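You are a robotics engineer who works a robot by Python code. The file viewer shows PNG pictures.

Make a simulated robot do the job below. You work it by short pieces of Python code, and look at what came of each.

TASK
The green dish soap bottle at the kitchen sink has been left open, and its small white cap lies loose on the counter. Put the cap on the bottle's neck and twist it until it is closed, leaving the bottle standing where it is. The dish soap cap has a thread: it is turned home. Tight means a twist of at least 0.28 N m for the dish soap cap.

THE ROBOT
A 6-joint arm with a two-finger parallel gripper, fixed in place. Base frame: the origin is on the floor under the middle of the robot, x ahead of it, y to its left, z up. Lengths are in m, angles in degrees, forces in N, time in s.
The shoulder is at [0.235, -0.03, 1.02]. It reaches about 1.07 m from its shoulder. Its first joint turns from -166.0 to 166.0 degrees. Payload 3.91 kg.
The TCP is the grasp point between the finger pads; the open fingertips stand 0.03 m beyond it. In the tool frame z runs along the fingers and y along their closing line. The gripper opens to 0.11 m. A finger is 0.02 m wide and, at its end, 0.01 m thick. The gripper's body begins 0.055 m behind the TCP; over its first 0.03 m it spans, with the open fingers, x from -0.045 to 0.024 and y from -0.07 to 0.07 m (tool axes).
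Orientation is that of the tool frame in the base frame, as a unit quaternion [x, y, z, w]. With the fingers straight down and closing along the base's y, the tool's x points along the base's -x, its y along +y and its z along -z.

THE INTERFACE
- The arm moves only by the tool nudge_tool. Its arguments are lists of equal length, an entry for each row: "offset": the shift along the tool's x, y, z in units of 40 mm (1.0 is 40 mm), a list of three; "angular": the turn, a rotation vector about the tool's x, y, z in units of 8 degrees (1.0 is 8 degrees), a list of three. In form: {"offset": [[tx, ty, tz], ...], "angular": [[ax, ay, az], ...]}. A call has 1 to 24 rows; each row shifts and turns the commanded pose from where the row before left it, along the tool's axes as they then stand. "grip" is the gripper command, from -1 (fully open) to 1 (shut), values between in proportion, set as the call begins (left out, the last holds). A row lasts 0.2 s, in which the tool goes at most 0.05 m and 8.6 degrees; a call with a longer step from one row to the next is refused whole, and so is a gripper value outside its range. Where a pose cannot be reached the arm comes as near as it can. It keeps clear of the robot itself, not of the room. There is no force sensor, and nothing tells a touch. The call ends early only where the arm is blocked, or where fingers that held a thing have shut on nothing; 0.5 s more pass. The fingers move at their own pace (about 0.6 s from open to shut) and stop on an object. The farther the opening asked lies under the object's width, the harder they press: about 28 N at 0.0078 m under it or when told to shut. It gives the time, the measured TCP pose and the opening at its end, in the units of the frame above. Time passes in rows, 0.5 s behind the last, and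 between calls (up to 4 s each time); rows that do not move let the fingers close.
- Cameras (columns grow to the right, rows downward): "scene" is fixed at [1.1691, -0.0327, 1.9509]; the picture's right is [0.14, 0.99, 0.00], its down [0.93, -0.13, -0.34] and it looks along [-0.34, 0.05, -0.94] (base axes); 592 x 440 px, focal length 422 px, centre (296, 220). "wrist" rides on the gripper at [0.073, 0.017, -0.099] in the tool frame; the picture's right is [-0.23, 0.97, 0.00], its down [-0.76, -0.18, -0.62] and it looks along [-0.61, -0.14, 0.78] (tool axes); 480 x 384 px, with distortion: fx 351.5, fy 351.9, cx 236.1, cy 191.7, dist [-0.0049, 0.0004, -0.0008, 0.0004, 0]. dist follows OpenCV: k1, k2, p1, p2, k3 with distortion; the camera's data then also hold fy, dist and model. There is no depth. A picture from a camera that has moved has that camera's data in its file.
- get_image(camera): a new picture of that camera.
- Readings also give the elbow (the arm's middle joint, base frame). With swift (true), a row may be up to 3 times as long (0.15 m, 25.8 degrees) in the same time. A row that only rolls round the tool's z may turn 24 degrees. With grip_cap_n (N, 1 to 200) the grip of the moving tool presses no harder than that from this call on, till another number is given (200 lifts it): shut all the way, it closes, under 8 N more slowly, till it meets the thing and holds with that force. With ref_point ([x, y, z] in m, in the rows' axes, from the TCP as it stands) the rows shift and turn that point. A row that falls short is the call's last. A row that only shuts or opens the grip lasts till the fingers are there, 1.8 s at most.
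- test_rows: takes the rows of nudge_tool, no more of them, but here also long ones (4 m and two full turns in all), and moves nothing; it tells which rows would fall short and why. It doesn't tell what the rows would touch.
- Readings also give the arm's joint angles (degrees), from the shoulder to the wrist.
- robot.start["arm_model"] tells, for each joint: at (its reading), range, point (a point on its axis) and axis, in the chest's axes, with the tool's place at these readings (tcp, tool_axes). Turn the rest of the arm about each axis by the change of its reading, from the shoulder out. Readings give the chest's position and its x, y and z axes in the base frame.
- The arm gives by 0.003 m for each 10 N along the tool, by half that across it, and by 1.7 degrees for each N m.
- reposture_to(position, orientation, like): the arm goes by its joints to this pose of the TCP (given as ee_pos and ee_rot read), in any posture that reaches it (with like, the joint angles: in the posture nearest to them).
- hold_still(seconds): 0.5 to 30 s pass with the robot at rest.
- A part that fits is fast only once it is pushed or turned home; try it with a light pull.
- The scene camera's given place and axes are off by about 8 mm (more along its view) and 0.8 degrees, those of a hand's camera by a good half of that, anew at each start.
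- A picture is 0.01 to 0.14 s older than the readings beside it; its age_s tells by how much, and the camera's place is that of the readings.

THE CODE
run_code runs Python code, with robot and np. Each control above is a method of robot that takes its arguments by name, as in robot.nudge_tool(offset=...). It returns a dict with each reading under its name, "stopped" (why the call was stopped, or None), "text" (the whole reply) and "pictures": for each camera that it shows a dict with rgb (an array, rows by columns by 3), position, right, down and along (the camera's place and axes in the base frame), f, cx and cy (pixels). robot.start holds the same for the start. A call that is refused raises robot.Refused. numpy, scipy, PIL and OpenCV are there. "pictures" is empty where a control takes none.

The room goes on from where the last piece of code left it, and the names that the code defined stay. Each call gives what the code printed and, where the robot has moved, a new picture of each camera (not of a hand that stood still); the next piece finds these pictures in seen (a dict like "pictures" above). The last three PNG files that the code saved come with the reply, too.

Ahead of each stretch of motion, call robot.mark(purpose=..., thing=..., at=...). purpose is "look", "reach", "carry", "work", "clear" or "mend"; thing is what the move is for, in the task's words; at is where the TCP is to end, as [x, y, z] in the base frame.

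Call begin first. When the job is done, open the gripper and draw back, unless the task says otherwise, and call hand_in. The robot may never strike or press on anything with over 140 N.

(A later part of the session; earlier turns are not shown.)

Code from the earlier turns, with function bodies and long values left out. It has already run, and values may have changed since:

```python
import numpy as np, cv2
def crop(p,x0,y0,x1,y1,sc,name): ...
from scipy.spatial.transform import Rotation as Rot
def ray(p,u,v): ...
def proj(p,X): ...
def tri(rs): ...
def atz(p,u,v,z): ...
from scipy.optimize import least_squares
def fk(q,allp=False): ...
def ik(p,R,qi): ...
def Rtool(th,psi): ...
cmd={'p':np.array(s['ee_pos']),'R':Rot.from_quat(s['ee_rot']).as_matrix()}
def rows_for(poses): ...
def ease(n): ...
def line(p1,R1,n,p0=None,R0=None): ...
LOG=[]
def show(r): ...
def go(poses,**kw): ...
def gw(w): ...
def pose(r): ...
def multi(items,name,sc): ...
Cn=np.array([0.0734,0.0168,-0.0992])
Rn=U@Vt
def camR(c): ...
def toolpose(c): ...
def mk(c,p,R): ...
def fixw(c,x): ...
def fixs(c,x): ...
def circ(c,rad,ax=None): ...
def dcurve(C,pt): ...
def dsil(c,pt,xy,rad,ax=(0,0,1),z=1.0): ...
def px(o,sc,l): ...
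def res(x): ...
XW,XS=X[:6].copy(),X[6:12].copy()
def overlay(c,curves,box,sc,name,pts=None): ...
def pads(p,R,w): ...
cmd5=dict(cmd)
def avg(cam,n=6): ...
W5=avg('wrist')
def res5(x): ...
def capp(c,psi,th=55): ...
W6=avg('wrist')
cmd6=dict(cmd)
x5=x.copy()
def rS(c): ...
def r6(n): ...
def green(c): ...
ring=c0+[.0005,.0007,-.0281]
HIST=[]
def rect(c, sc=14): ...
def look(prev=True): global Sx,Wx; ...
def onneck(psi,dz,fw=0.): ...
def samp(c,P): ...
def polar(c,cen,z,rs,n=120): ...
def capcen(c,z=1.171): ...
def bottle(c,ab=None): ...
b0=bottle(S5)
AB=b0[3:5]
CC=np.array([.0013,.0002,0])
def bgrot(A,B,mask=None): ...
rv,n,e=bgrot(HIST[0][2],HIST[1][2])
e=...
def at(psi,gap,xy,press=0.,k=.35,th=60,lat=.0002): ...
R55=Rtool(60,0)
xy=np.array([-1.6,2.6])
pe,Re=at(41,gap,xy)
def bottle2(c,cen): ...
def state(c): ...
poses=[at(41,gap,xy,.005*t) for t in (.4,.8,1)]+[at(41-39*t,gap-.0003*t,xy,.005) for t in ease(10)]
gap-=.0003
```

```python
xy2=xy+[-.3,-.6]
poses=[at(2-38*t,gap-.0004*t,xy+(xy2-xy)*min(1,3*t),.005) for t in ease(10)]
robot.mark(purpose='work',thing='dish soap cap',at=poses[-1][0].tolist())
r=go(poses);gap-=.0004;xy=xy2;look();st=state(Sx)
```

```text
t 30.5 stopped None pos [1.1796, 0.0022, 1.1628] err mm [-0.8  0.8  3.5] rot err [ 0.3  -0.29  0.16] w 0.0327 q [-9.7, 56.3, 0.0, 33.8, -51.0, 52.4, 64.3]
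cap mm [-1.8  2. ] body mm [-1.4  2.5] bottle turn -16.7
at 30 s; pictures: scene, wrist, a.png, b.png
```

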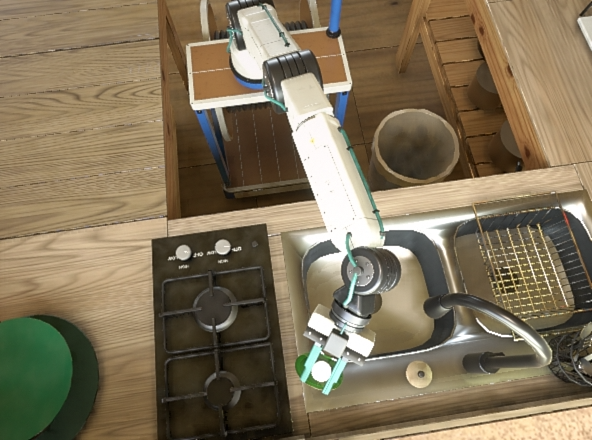

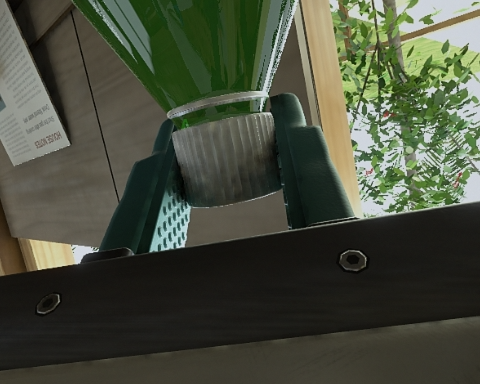

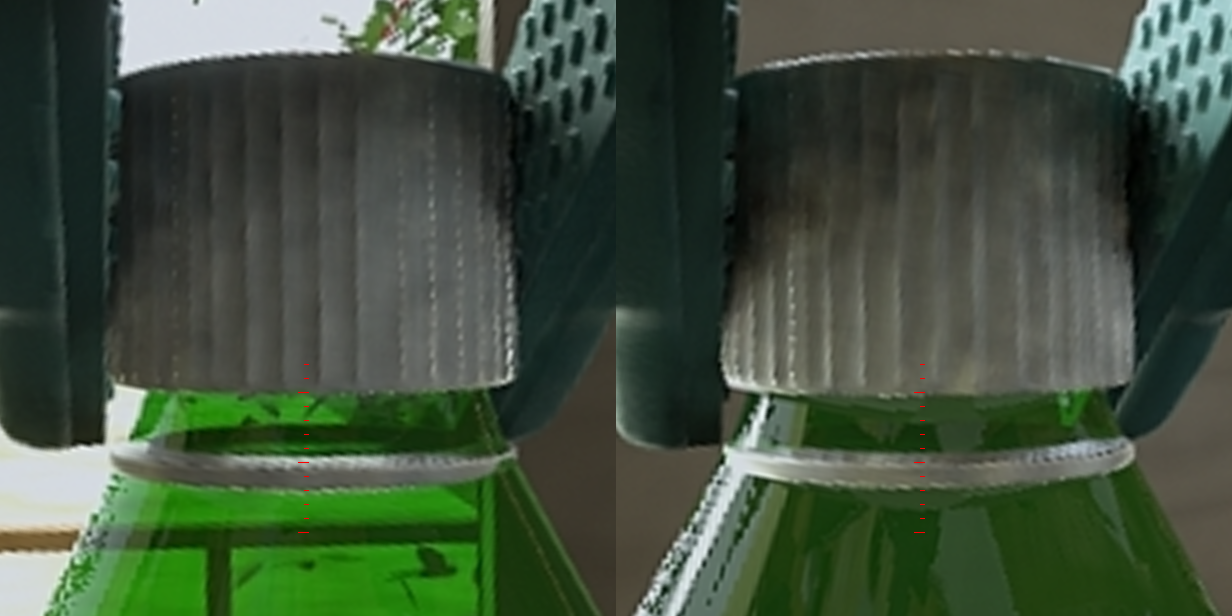

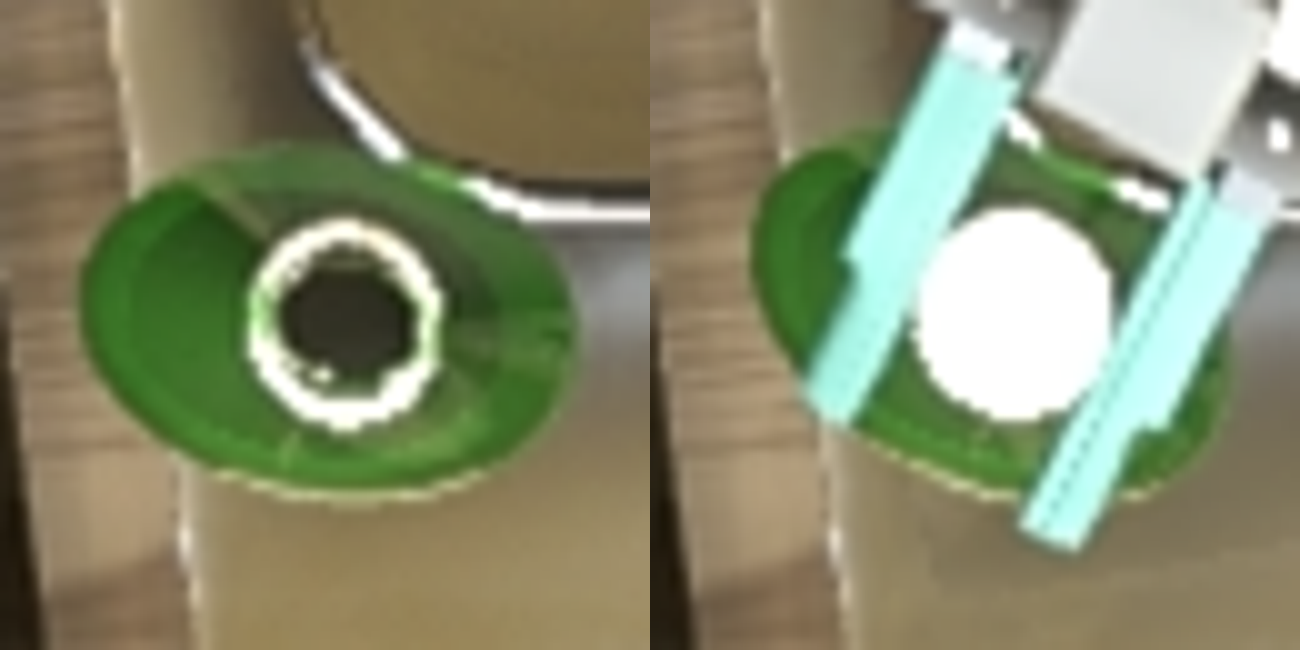

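```python
r=go([at(-36,gap,xy,.002),at(-36,gap,xy,0)])
def swing(p0,p1,xyn,n=12):
    poses=[(cmd['p'],cmd['R'])]+[at(p0+(p1-p0)*t,gap,xy+(np.array(xyn)-xy)*t) for t in ease(n)]
    robot.mark(purpose='reach',thing='dish soap cap',at=poses[-1][0].tolist())
    return go(poses,grip=gw(.05))
r=swing(-36,41,(-1.6,2.4));xy=np.array([-1.6,2.4]);look();st=state(Sx)
if np.linalg.norm(st[0]-xy)<.9:
    r=go([(cmd['p'],cmd['R'])],grip=1);look();state(Sx)
```

```text
t 31.3 stopped None pos [1.1782, 0.0024, 1.1627] err mm [-0.8 -0.1 -1.6] rot err [0.19 0.02 0.05] w 0.0326 q [-9.7, 56.5, 0.0, 33.2, -50.7, 53.0, 63.6]
t 34.7 stopped None pos [1.1776, 0.0035, 1.1659] err mm [-1.9  0.6  1.6] rot err [-0.26  0.15 -0.18] w 0.0497 q [5.8, 57.3, 0.0, 31.5, 50.6, 54.4, -63.5]
cap mm [-5.1  2.2] body mm [-5.2  2.1] bottle turn -17.5
at 35 s; pictures: scene, wrist, a.png, b.png
```

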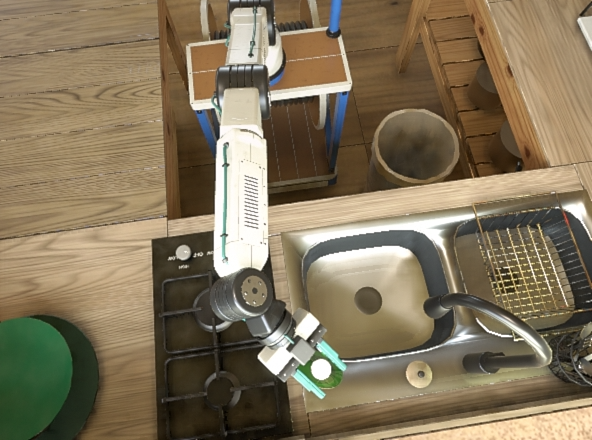

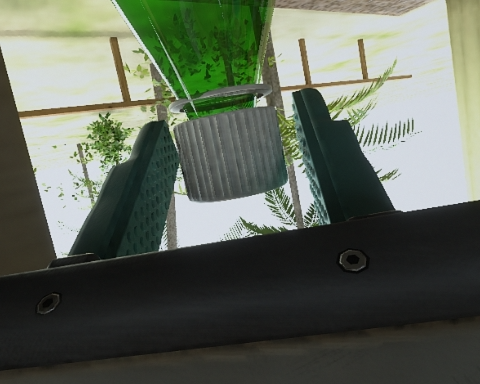

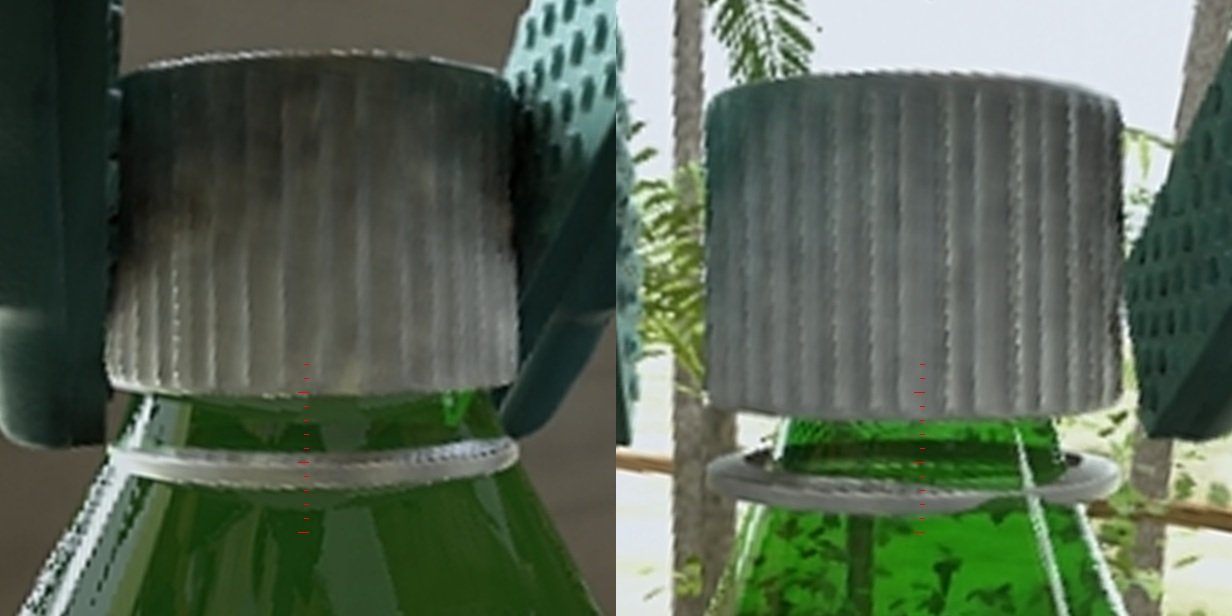

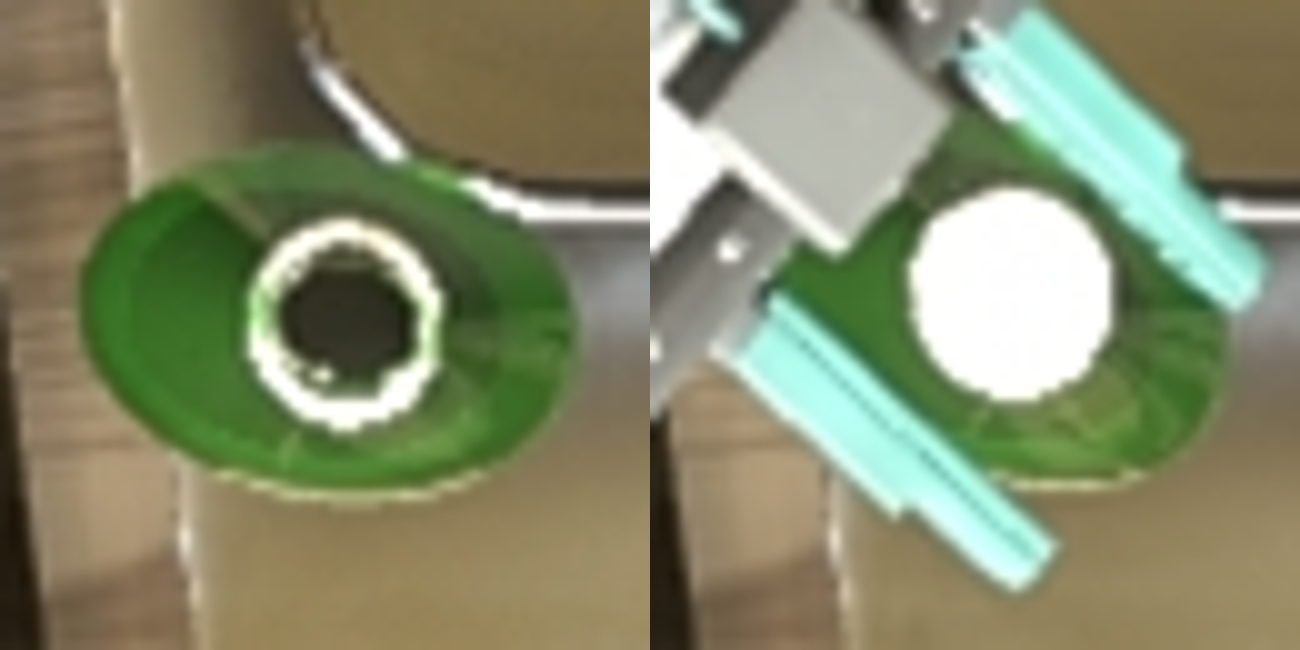

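```python
def tl(pose,bx,by): return (pose[0],Rot.from_rotvec(np.radians([bx,by,0])).as_matrix()@pose[1])
xy=np.array([-5.1,2.0]);gap=.0048
pe,Re=at(42,gap,xy)
r=go([(pe,Re)]*5,grip=1);look();state(Sx)
poses=[at(42,gap,xy,.005*t) for t in (.4,.8,1)]+[tl(at(42-79*t,gap-.0007*t,xy,.005),0,-.6*t) for t in ease(18)]
robot.mark(purpose='work',thing='dish soap cap',at=poses[-1][0].tolist())
r=go(poses);gap-=.0007;look();st=state(Sx)
```

```text
t 36.7 stopped None pos [1.1736, 0.0032, 1.1642] err mm [-2.4  0.7  0.2] rot err [-0.1   0.14 -0.23] w 0.0324 q [6.0, 56.8, 0.0, 32.7, 51.5, 54.9, -64.9]
cap mm [-5.8  2.4] body mm [-6.   2.7] bottle turn -18.5
t 41.2 stopped None pos [1.1751, 0.002, 1.1637] err mm [-2.1  0.6  5.4] rot err [ 0.16 -0.1   0.2 ] w 0.0324 q [-9.8, 55.5, 0.0, 35.4, -52.5, 52.4, 66.3]
cap mm [-5.8  1.6] body mm [-5.   2.5] bottle turn -17.2
at 41 s; pictures: scene, wrist, a.png, b.png
```

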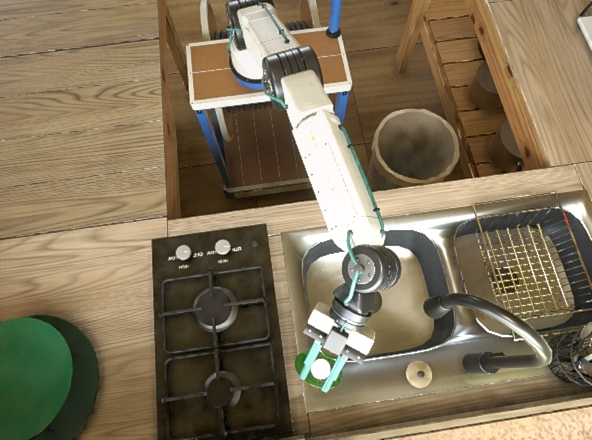

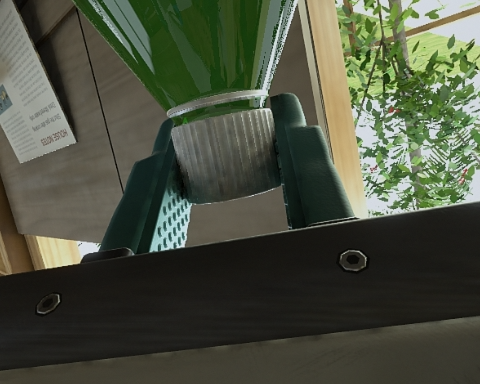

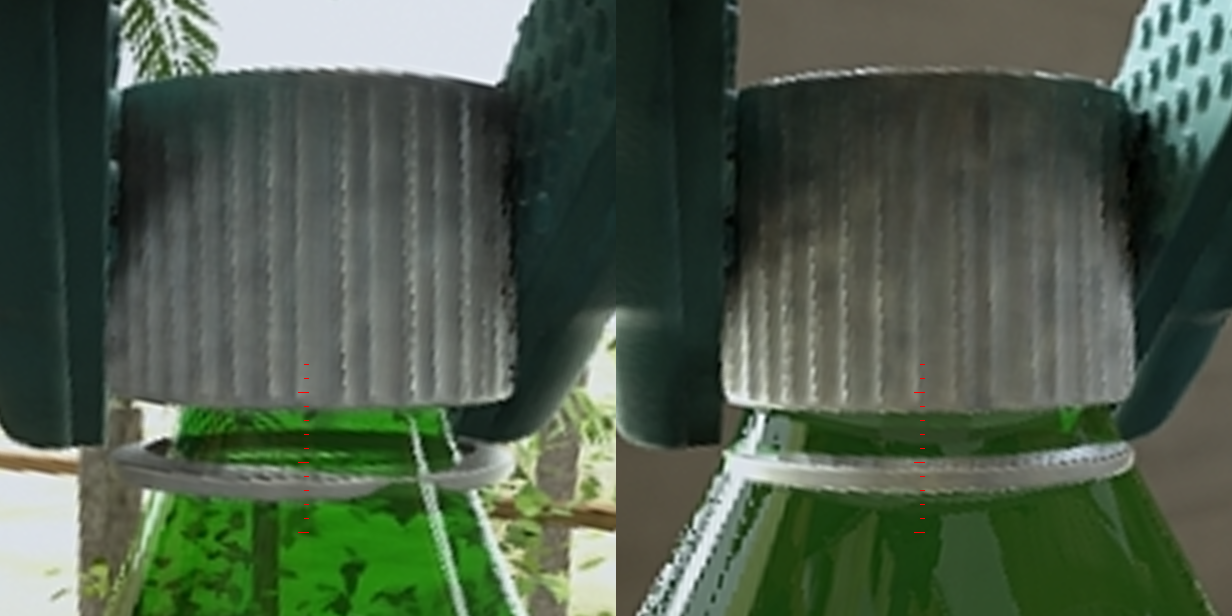

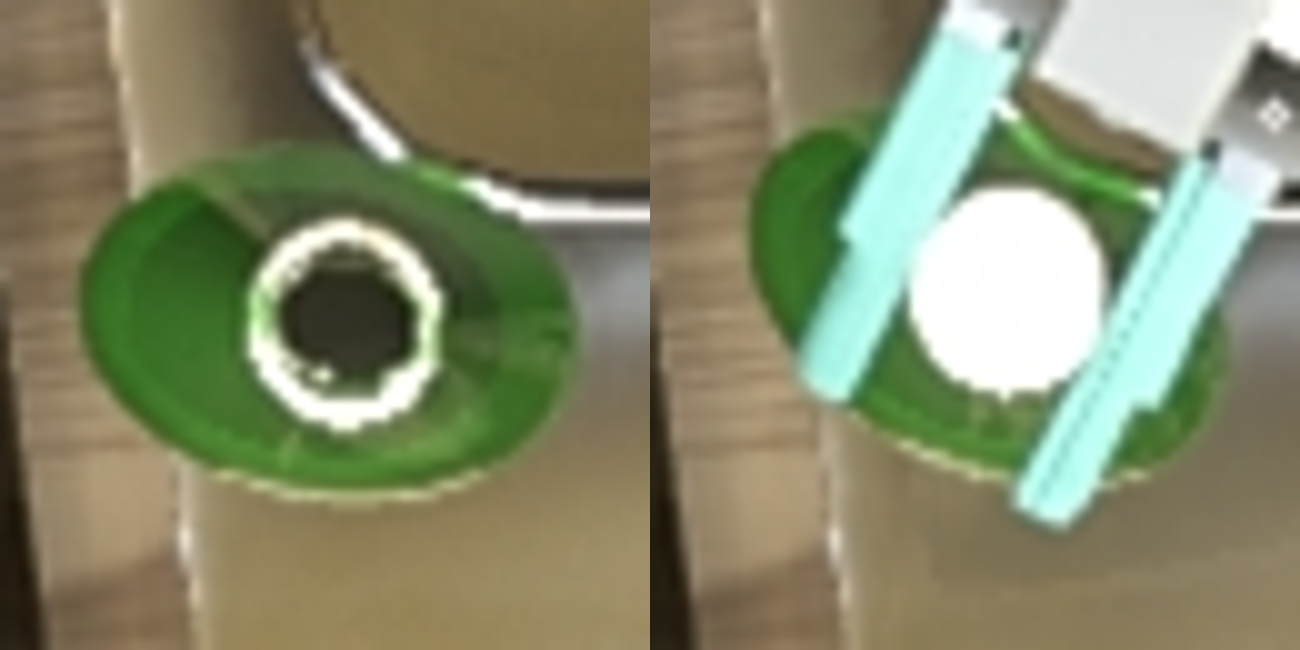

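```python
r=go([tl(at(-37,gap,xy,.002),0,-.6),tl(at(-37,gap,xy,0),0,-.6)]);look();state(Sx)
def swing(p0,p1,xyn,n=12,by=-.6):
    poses=[(cmd['p'],cmd['R'])]+[tl(at(p0+(p1-p0)*t,gap,xy+(np.array(xyn)-xy)*t),0,by*(1-t)) for t in ease(n)]
    robot.mark(purpose='reach',thing='dish soap cap',at=poses[-1][0].tolist())
    return go(poses,grip=gw(.05))
gap=.0035
r=swing(-37,42,xy);look();st=state(Sx)
```

```text
t 41.7 stopped None pos [1.1753, 0.0024, 1.1637] err mm [-0.5 -0.1  0.4] rot err [-0.03 -0.03  0.09] w 0.0324 q [-9.9, 55.7, 0.0, 35.1, -52.5, 52.8, 66.2]
cap mm [-5.7  1.9] body mm [-5.1  2.7] bottle turn -17.1
t 45.2 stopped None pos [1.1744, 0.0027, 1.1632] err mm [-1.6  0.2  0.5] rot err [-0.33 -0.01  0.03] w 0.0504 q [6.1, 56.6, 0.0, 33.1, 51.7, 54.8, -65.6]
cap mm [-5.2  2. ] body mm [-5.4  2.1] bottle turn -18.1
at 45 s; pictures: scene, wrist, a.png, b.png
```

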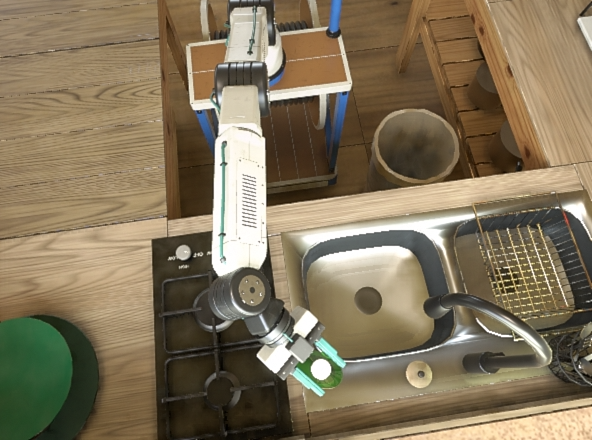

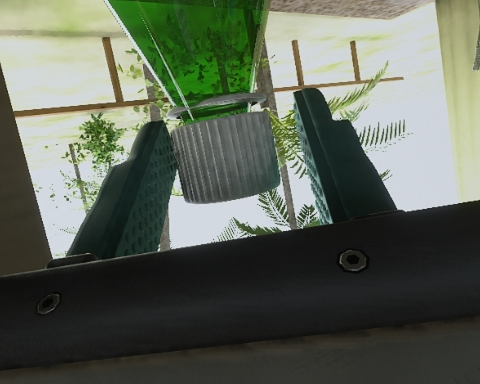

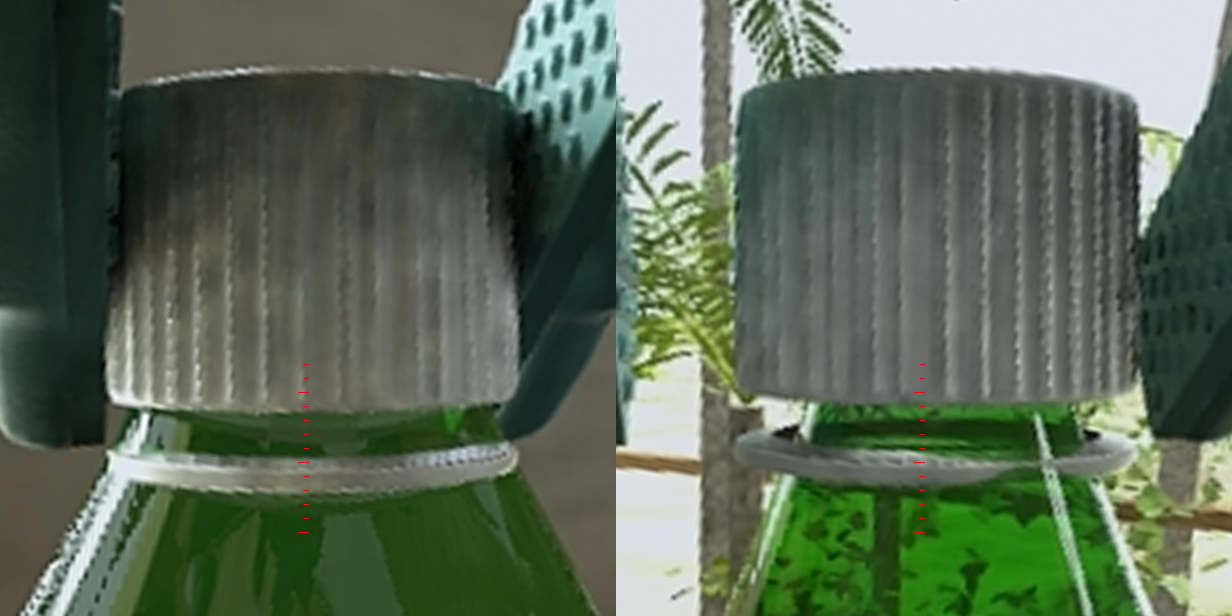

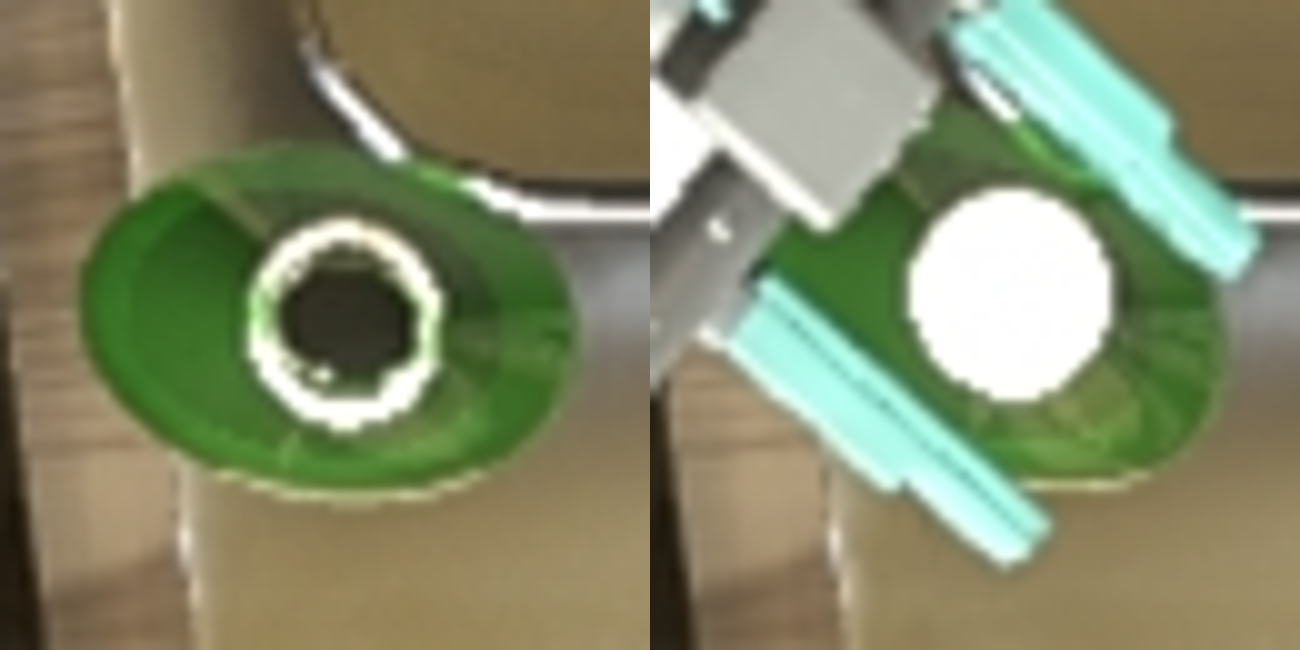

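```python
xy=np.array([-4.6,1.9])
r=go([at(42,gap,xy)]*4,grip=1);look();state(Sx)
def twist(p0,p1,press,n,first=True):
    global gap
    f=lambda psi:-.6*(42-psi)/79
    dg=.004*(p0-p1)/360
    poses=([tl(at(p0,gap,xy,press*t),0,f(p0)) for t in (.4,.8,1)] if first else [])+[tl(at(p0+(p1-p0)*t,gap-dg*t,xy,press),0,f(p0+(p1-p0)*t)) for t in ease(n)]
    robot.mark(purpose='work',thing='dish soap cap',at=poses[-1][0].tolist())
    r=go(poses);gap-=dg;look();return r,state(Sx)
r,st=twist(42,-37,.0055,17)
```

```text
t 47.0 stopped None pos [1.175, 0.0021, 1.1606] err mm [-1.5 -0.3 -2.1] rot err [-0.33  0.15 -0.07] w 0.033 q [6.1, 57.0, 0.0, 32.4, 51.5, 55.1, -65.2]
cap mm [-5.   2.6] body mm [-4.1  1.8] bottle turn -15.3
t 51.3 stopped None pos [1.1747, 0.0022, 1.1613] err mm [-3.1  1.   5. ] rot err [ 0.03 -0.26  0.57] w 0.033 q [-9.8, 55.2, 0.0, 36.2, -52.7, 51.9, 66.6]
cap mm [-5.4  1.2] body mm [-5.3  1.5] bottle turn 118.7
at 51 s; pictures: scene, wrist, a.png, b.png
```

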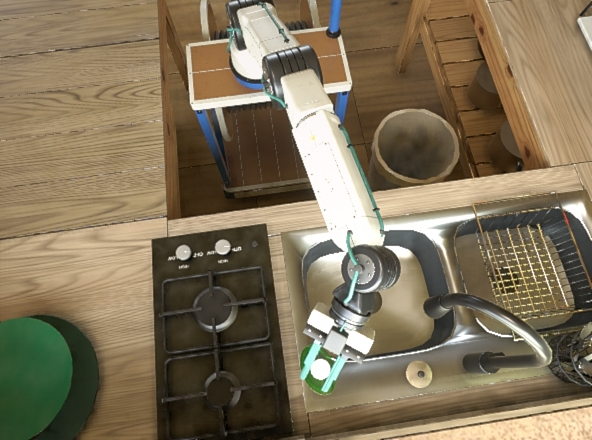

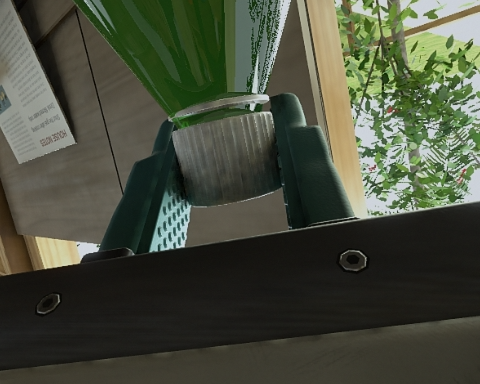

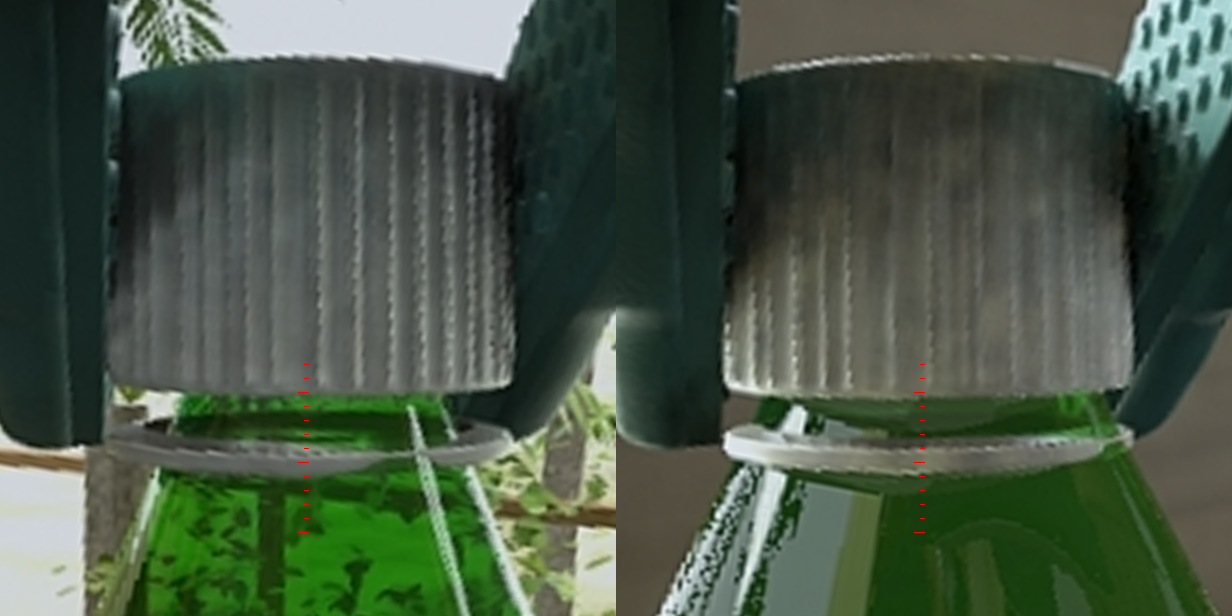

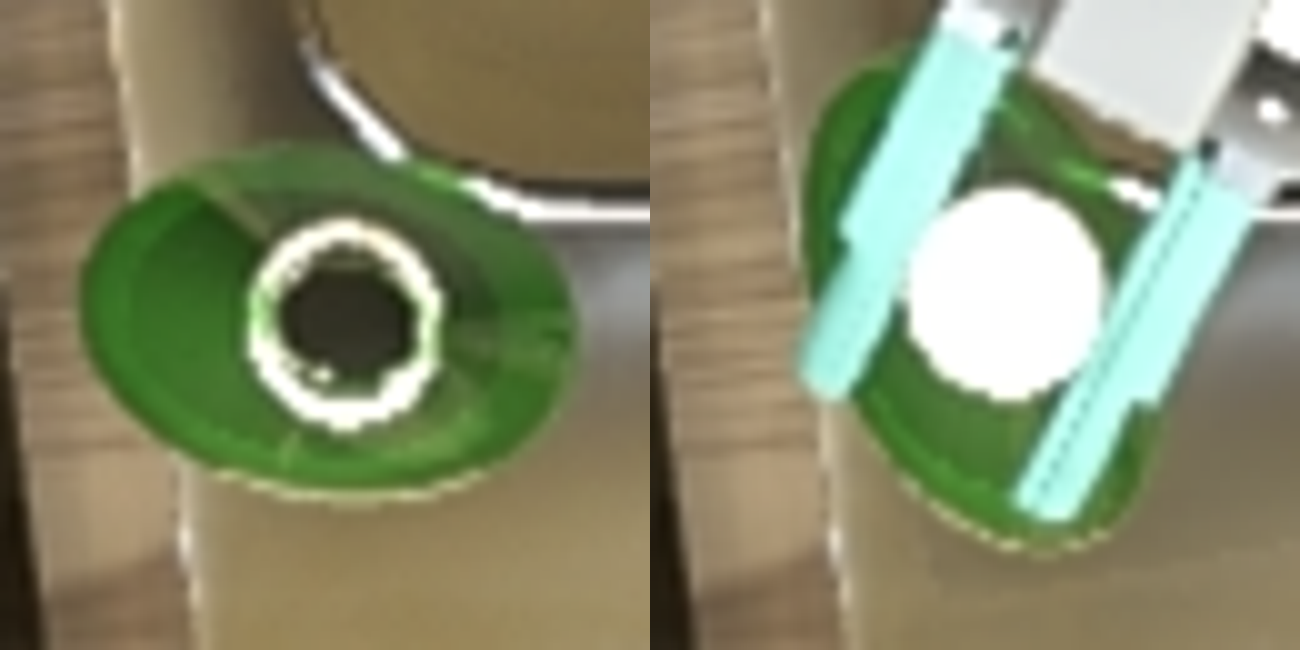

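```python
for i,h_ in enumerate(HIST): print(i,h_[0]['p'],round(np.degrees(np.arctan2(h_[0]['R'][1,2],h_[0]['R'][0,2])),2))
MK=[(375,10,475,195)]
def wind(i,j,mask=MK):
    rv,n,e=bgrot(HIST[i][2],HIST[j][2],mask);c=np.degrees(Rot.from_matrix(HIST[j][0]['R']@HIST[i][0]['R'].T).as_rotvec())
    print(i,j,'turn beyond commanded',(rv-c).round(3),'torque',((rv-c)/1.7).round(3),n,round(e,2))
n=len(HIST)
wind(n-5,n-1);wind(n-4,n-1);wind(n-4,n-5)
for c,rr in LOG[-8:]: print(rr['joint angles'],ik(c['p'],c['R'],rr['joint angles'])[0].round(1), np.degrees(Rot.from_matrix(fk(rr['joint angles'])[1]@c['R'].T).as_rotvec()).round(2))
```

```text
0 [ 1.1714 -0.0078  1.1786] 39.0
1 [ 1.1716 -0.008   1.1746] 40.0
2 [1.1716 0.009  1.1766] -37.0
3 [ 1.1718 -0.0049  1.1773] 36.0
4 [1.1795 0.0031 1.165 ] 41.0
5 [1.1795 0.0031 1.165 ] 41.0
6 [1.1811 0.0031 1.1597] 2.0
7 [1.1804 0.0014 1.1593] -36.0
8 [1.1795 0.0029 1.1643] 41.0
9 [1.176  0.0025 1.164 ] 42.0
10 [1.1772 0.0014 1.1583] -36.79
11 [1.1758 0.0025 1.1633] -36.79
12 [1.176  0.0025 1.1627] 42.0
13 [1.1765 0.0024 1.1627] 42.0
14 [1.1778 0.0012 1.1563] -36.79
10 14 turn beyond commanded [-0.032 -0.058  0.161] torque [-0.019 -0.034  0.095] 200 0.02
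11 14 turn beyond commanded [ 0.116 -0.135  0.491] torque [ 0.068 -0.079  0.289] 200 0.03
11 10 turn beyond commanded [ 0.137 -0.076  0.33 ] torque [ 0.081 -0.044  0.194] 200 0.03
[-9.7, 56.5, 0.0, 33.2, -50.7, 53.0, 63.6] [ -9.7  56.7   0.   32.8 -50.8  53.2  63.4] [0.15 0.09 0.04]
[5.8, 57.3, 0.0, 31.5, 50.6, 54.4, -63.5] [  5.9  57.7   0.   30.8  50.8  54.7 -63.5] [-0.22  0.14 -0.1 ]
[6.0, 56.8, 0.0, 32.7, 51.5, 54.9, -64.9] [  6.1  57.3   0.   31.7  51.6  55.3 -64.8] [-0.14  0.25 -0.19]
[-9.8, 55.5, 0.0, 35.4, -52.5, 52.4, 66.3] [ -9.8  56.2   0.   34.7 -52.6  52.8  66.3] [ 0.12 -0.18  0.27]
[-9.9, 55.7, 0.0, 35.1, -52.5, 52.8, 66.2] [ -9.9  55.9   0.   34.5 -52.4  53.1  65.9] [0.02 0.01 0.11]
[6.1, 56.6, 0.0, 33.1, 51.7, 54.8, -65.6] [  6.1  57.2   0.   32.   51.7  55.2 -65. ] [-0.37 -0.04 -0.02]
[6.1, 57.0, 0.0, 32.4, 51.5, 55.1, -65.2] [  6.1  57.4   0.   31.6  51.6  55.3 -64.8] [-0.33  0.1   0.02]
[-9.8, 55.2, 0.0, 36.2, -52.7, 51.9, 66.6] [ -9.8  56.3   0.   34.7 -52.7  52.7  66.4] [ 0.11 -0.18  0.53]
at 51 s; pictures: none, as the robot has not moved
```

```python
f=lambda psi:-.6*(42-psi)/79
xyn=np.array([1.0,-0.5])
poses=[tl(at(-37,gap,xy,.002),0,-.6),tl(at(-37,gap+.001,xy,0),0,-.6),tl(at(-37,gap+.002,xy,0),0,-.6)]
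poses+=[tl(at(-37+79*t,gap+.002,xy+(xyn-xy)*t),0,f(-37+79*t)) for t in ease(14)]
poses+=[at(42,gap+.0007,xyn),at(42,gap,xyn,.0005)]
o,a=rows_for(poses);t=robot.test_rows(offset=o,angular=a)['text'];print(t)
if 'every row' in t:
    robot.mark(purpose='mend',thing='dish soap bottle',at=poses[-1][0].tolist())
    r=go(poses);xy=xyn;look();st=state(Sx)
```

```text
every row is in reach
t 55.8 stopped None pos [1.1816, 0.0005, 1.1618] err mm [-0.6  0.4  0.5] rot err [ 0.23 -0.01 -0.22] w 0.033 q [6.2, 59.1, 0.0, 28.5, 51.0, 56.1, -63.4]
cap mm [0.5 0.4] body mm [ 1.3 -0.3] bottle turn 19.0
at 56 s; pictures: scene, wrist, a.png, b.png
```

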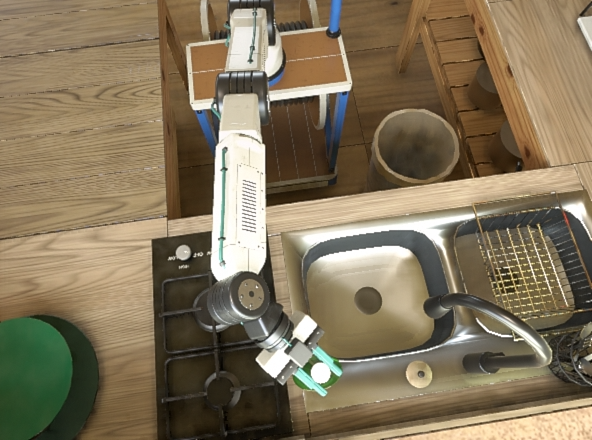

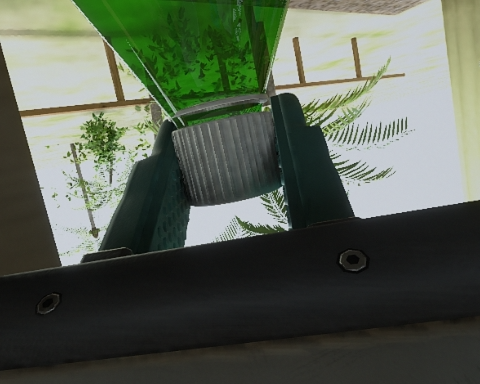

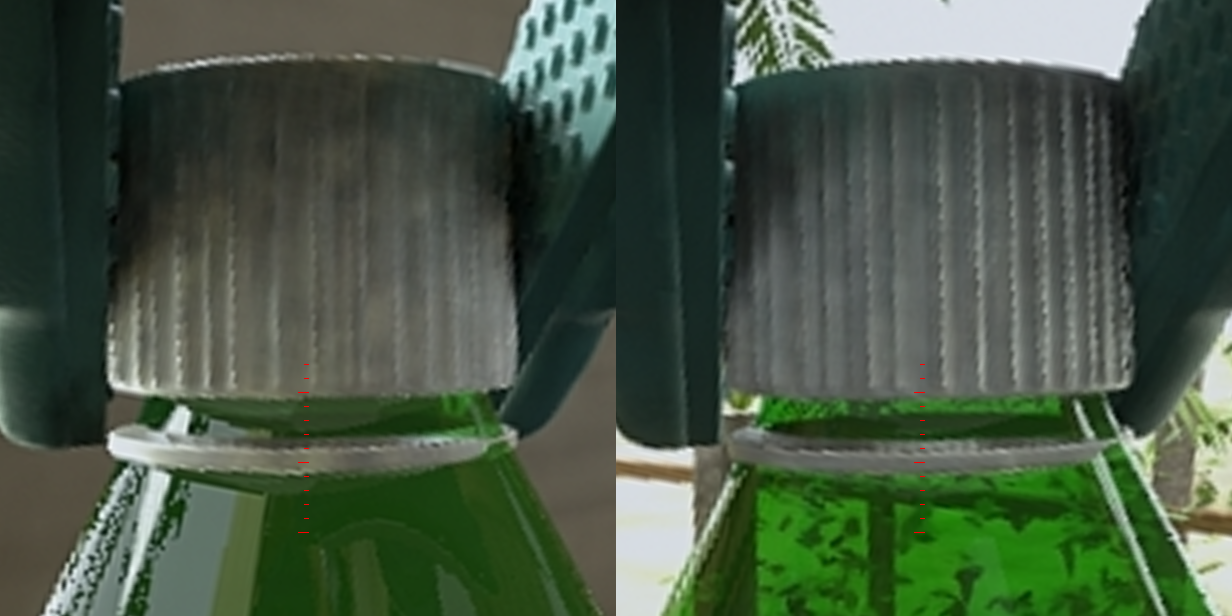

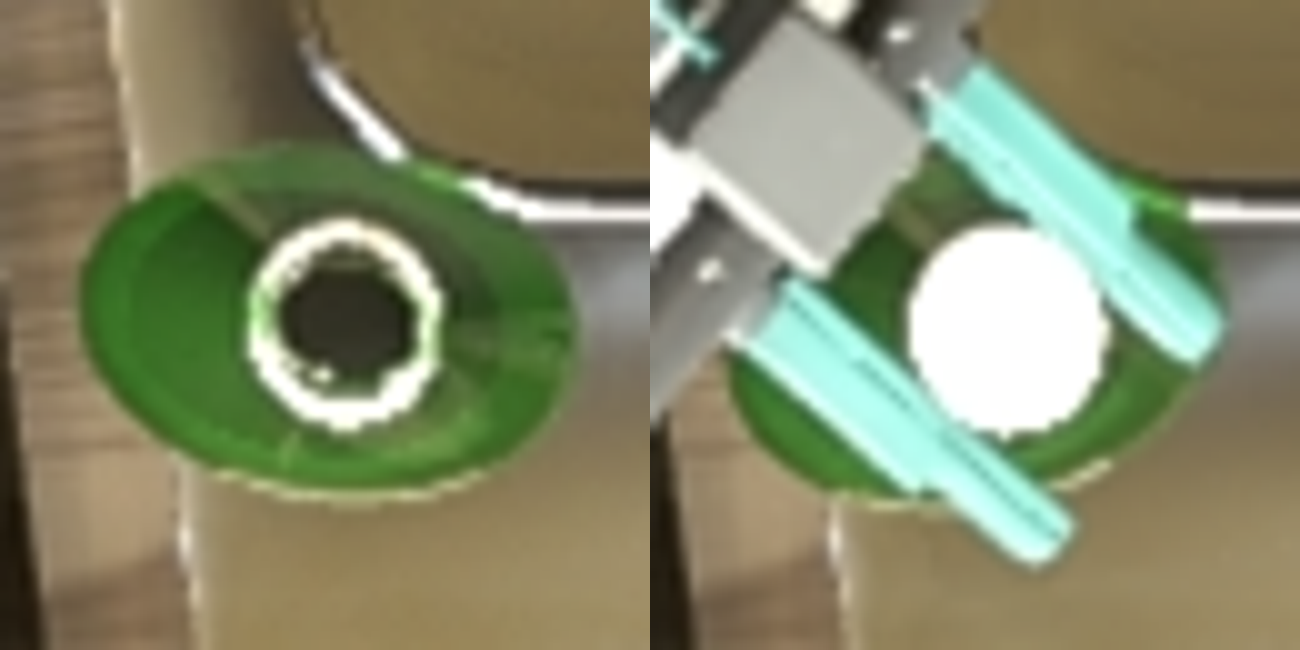

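```python
PR=.009
robot.mark(purpose='work',thing='dish soap cap',at=at(22,gap,xy)[0].tolist())
r=go([at(42,gap,xy,PR*t) for t in (.3,.6,.85,1)]);look();state(Sx)
MK2=[(365,30,475,195),(60,30,118,150)]
n=len(HIST);wind(n-2,n-1,MK2)
def captop(c):
    im=rect(c).astype(float)[:,280:350];g=(im[...,1]-im[...,2]).mean(1);return (330+np.argmax(g[330:]>25))/14
print('cap bottom row mm',captop(HIST[-2][2]),captop(HIST[-1][2]))
if abs(captop(HIST[-2][2])-captop(HIST[-1][2]))<1.2:
    r,st=twist(42,22,PR,9,first=False);n=len(HIST);wind(n-2,n-1,MK2)
for c,rr in LOG[-3:]: print(np.degrees(Rot.from_matrix(fk(rr['joint angles'])[1]@c['R'].T).as_rotvec()).round(2))
```

```text
t 56.7 stopped None pos [1.1817, 0.0007, 1.1617] err mm [-2.8 -1.4  8.9] rot err [ 0.2  -0.02 -0.36] w 0.033 q [6.2, 59.2, 0.0, 28.4, 51.0, 56.0, -63.4]
cap mm [0.4 0.7] body mm [ 1.3 -0.2] bottle turn 19.0
15 16 turn beyond commanded [ 0.091 -0.069 -0.092] torque [ 0.053 -0.04  -0.054] 113 0.07
cap bottom row mm 28.357142857142858 28.285714285714285
t 59.0 stopped None pos [1.1814, 0.0016, 1.161] err mm [-3.6  0.5  8.4] rot err [ 0.5  -0.2   0.09] w 0.0327 q [2.6, 48.8, 0.0, 48.0, 42.7, 32.6, -50.2]
cap mm [1.1 2. ] body mm [0.4 2.9] bottle turn 0.1
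16 17 turn beyond commanded [-0.33   0.5   19.322] torque [-0.194  0.294 11.366] 54 17.94
[ 0.19  0.03 -0.22]
[ 0.18 -0.03 -0.3 ]
[ 0.58 -0.13 -0.02]
at 59 s; pictures: scene, wrist, a.png, b.png
```

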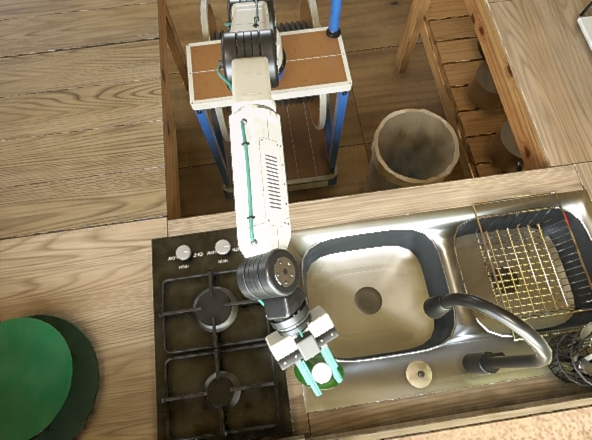

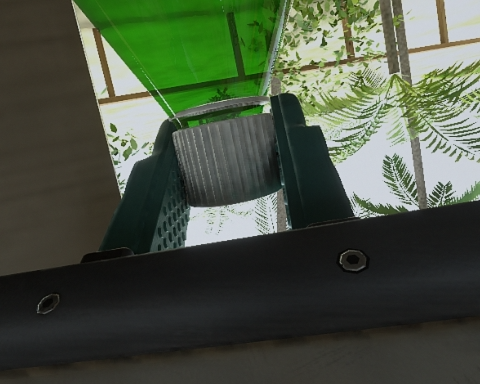

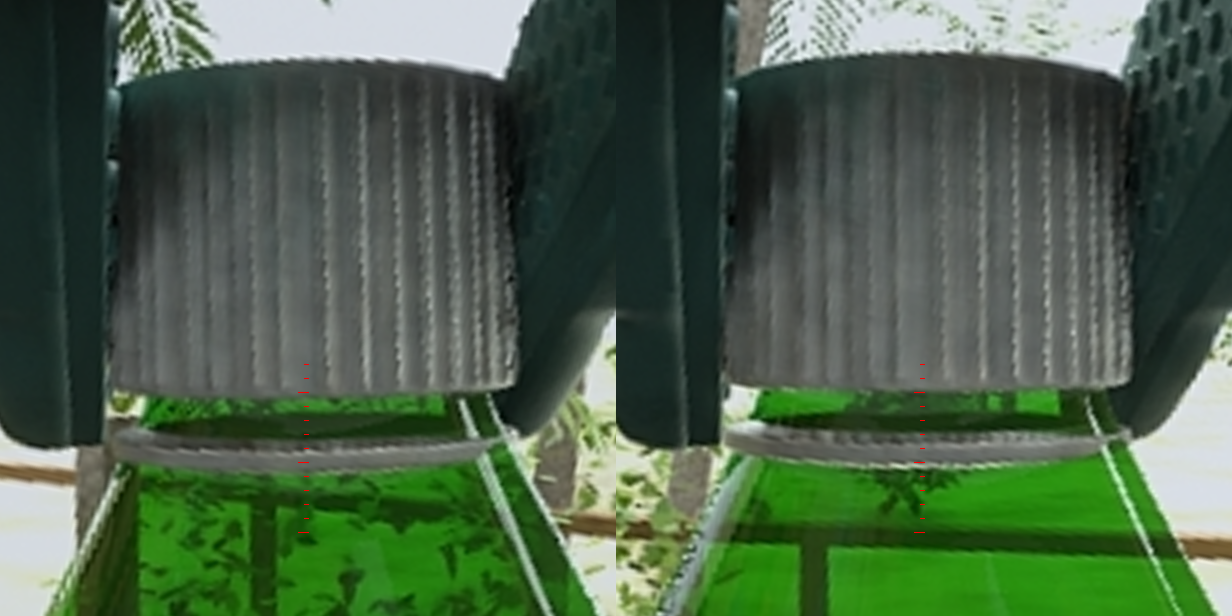

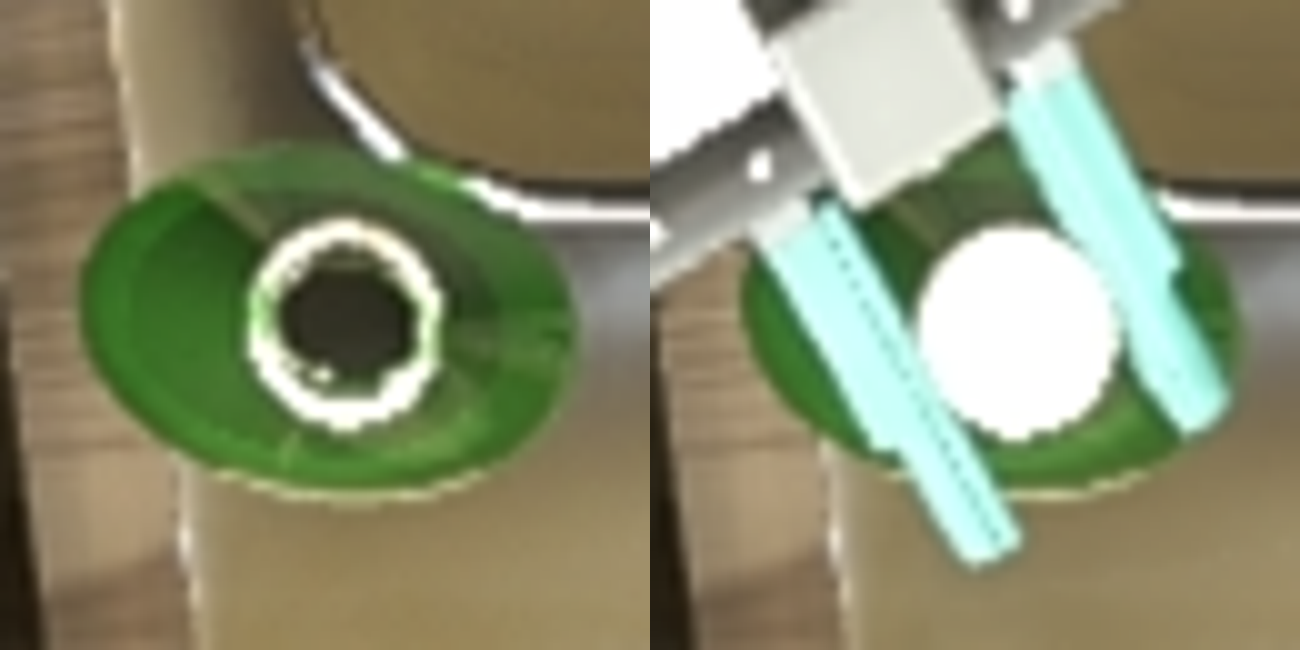

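```python
def Kof(c): return np.array([[c['f'],0,c['cx']],[0,c['fy'],c['cy']],[0,0,1]])
def camcmd(cm):
    p,R=cm['p'],cm['R'];return p+R@(Cn+XW[:3]),R@Rot.from_rotvec(XW[3:6]).as_matrix()@Rn
def fgmask():
    m=np.zeros((384,480),'uint8');m[5:198,372:476]=255;m[5:85,305:476]=255;m[25:150,5:105]=255;m[150:225,5:70]=255;return m
def bundle(views,ref):
    K=Kof(W5);cr,Rr=camcmd(views[ref][0]);a=cv2.cvtColor(views[ref][1]['rgb'],cv2.COLOR_RGB2GRAY)
    obs=[];P0=[]
    p0=cv2.goodFeaturesToTrack(a,300,.02,5,mask=fgmask())[:,0]
    for k,(cm,c,pos) in enumerate(views):
        if k==ref: continue
        _,R=camcmd(cm);H=K@R.T@Rr@np.linalg.inv(K)
        b=cv2.warpPerspective(cv2.cvtColor(c['rgb'],cv2.COLOR_RGB2GRAY),H,(480,384),flags=cv2.INTER_CUBIC|cv2.WARP_INVERSE_MAP)
        for j,(u,v) in enumerate(p0.astype(int)):
            if u<20 or v<20 or u>459: continue
            T=a[v-7:v+8,u-7:u+8];M=cv2.matchTemplate(b[v-19:v+20,u-19:u+20],T,cv2.TM_CCOEFF_NORMED);_,mx,_,(x_,y_)=cv2.minMaxLoc(M)
            if mx<.88 or min(x_,y_)<1 or max(x_,y_)>23: continue
            sp=lambda l,m,r_:.5*(l-r_)/(l-2*m+r_)
            q=H@[u+x_-12+sp(*M[y_,x_-1:x_+2]),v+y_-12+sp(*M[y_-1:y_+2,x_]),1];obs.append((k,j,q[0]/q[2],q[1]/q[2]))
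    return p0,np.array(obs)
def truepos(cm,c): return fixw(c,XW)['position']
views=[(cmd5,W5),(cmd6,W6)]+[(HIST[i][0],HIST[i][2]) for i in (0,1,3,4,5,6,8,9,12,13,15,16,17)]
names=['W5','W6']+[0,1,3,4,5,6,8,9,12,13,15,16,17]
views=[(cm,c,truepos(cm,c)) for cm,c in views]
def solve(views,names,refs):
    K=Kof(W5);und=lambda uv:np.c_[cv2.undistortPoints(np.array(uv,float)[:,None],K,W5['dist'])[:,0],np.ones(len(uv))]
    A=[];off=0
    for ref in refs:
        p0,ob=bundle(views,ref);k=ob[:,0].astype(int);j=ob[:,1].astype(int)
        A.append((np.full(len(k),ref),k,j+off,und(p0[j]),und(ob[:,2:])));off+=len(p0)
    kr,k,j,d0,d1=[np.concatenate(z) for z in zip(*A)];_,j=np.unique(j,return_inverse=True);nv=len(views)
    Rs=np.array([camcmd(v[0])[1] for v in views]);C=np.array([v[2] for v in views])
    def f(x):
        R=Rot.from_rotvec(x[:3*nv].reshape(-1,3)).as_matrix()@Rs;rho=x[3*nv:]
        w=np.einsum('nij,nj->ni',R[kr],d0)+rho[j,None]*(C[kr]-C[k]);c=np.einsum('nji,nj->ni',R[k],w)
        return np.r_[((c[:,:2]/c[:,2:]-d1[:,:2])*351/.2).ravel(),np.degrees(x[:3*nv])/.5,(rho-.15)/1]
    z=least_squares(f,np.r_[np.zeros(3*nv),np.full(j.max()+1,.15)],loss='soft_l1',x_scale='jac',max_nfev=25)
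    for i,nm in enumerate(names): print(nm,'psi',round(np.degrees(np.arctan2(views[i][0]['R'][1,2],views[i][0]['R'][0,2]))),np.degrees(z.x[3*i:3*i+3]).round(2),(k==i).sum())
    print('inv depth',np.percentile(z.x[3*nv:],[10,50,90]),'res',np.median(abs(z.fun))*.2)
solve(views,names,[0,len(views)-1,len(views)-2])
```

```text
W5 psi 20 [-0.09 -0.01  0.09] 72
W6 psi 36 [-0.21  0.06  0.25] 98
0 psi 39 [-0.36  0.26 -0.15] 79
1 psi 40 [-0.16 -0.01  0.06] 88
3 psi 36 [-0.2   0.05  0.15] 69
4 psi 41 [-0.29 -0.02  0.03] 132
5 psi 41 [-0.32  0.08  0.04] 121
6 psi 2 [-0.31 -0.    0.12] 23
8 psi 41 [-0.56  0.2   0.08] 133
9 psi 42 [-0.43  0.21 -0.07] 135
12 psi 42 [-0.61  0.03  0.19] 138
13 psi 42 [-0.77  0.03  0.24] 132
15 psi 42 [-0.17  0.06 -0.09] 137
16 psi 42 [-0.02  0.04 -0.16] 74
17 psi 22 [ 0.24 -0.07  0.26] 95
inv depth [0.1005 0.2255 0.3393] res 0.16650480484631822
at 59 s; pictures: none, as the robot has not moved
```

```python
robot.mark(purpose='mend',thing='dish soap cap',at=at(22,gap,xy)[0].tolist())
r=go([tl(at(22,gap,xy,PR*t),0,f(22)) for t in (.6,.3,.1)]);look();state(Sx)
MK3=[(365,30,475,195),(305,5,475,85)]
n=len(HIST);wind(n-1,n-2,MK3)
r=go([(cmd['p'],cmd['R'])],grip=gw(.044));look();st=state(Sx)
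n=len(HIST);wind(n-1,n-2,MK3);wind(n-1,n-3,MK3)
```

```text
t 59.9 stopped None pos [1.1809, 0.0011, 1.1609] err mm [-1.4  1.   0.2] rot err [ 0.68 -0.   -0.06] w 0.0327 q [2.6, 48.6, 0.0, 48.3, 42.8, 32.6, -50.3]
cap mm [0.6 1.5] body mm [0.1 2.6] bottle turn 0.2
18 17 turn beyond commanded [-0.117 -0.123  0.056] torque [-0.069 -0.073  0.033] 200 0.03
t 61.2 stopped None pos [1.1809, 0.0012, 1.16] err mm [-1.4  1.1 -0.7] rot err [ 0.18 -0.1  -0.09] w 0.0445 q [2.6, 48.5, 0.0, 48.4, 42.2, 32.6, -50.2]
cap mm [-3.1  2.5] body mm [-2.7  3.7] bottle turn -1.7
19 18 turn beyond commanded [ 0.47  -0.108  0.028] torque [ 0.277 -0.064  0.016] 200 0.06
19 17 turn beyond commanded [ 0.365 -0.219  0.084] torque [ 0.215 -0.129  0.049] 200 0.05
at 61 s; pictures: scene, wrist, a.png, b.png
```

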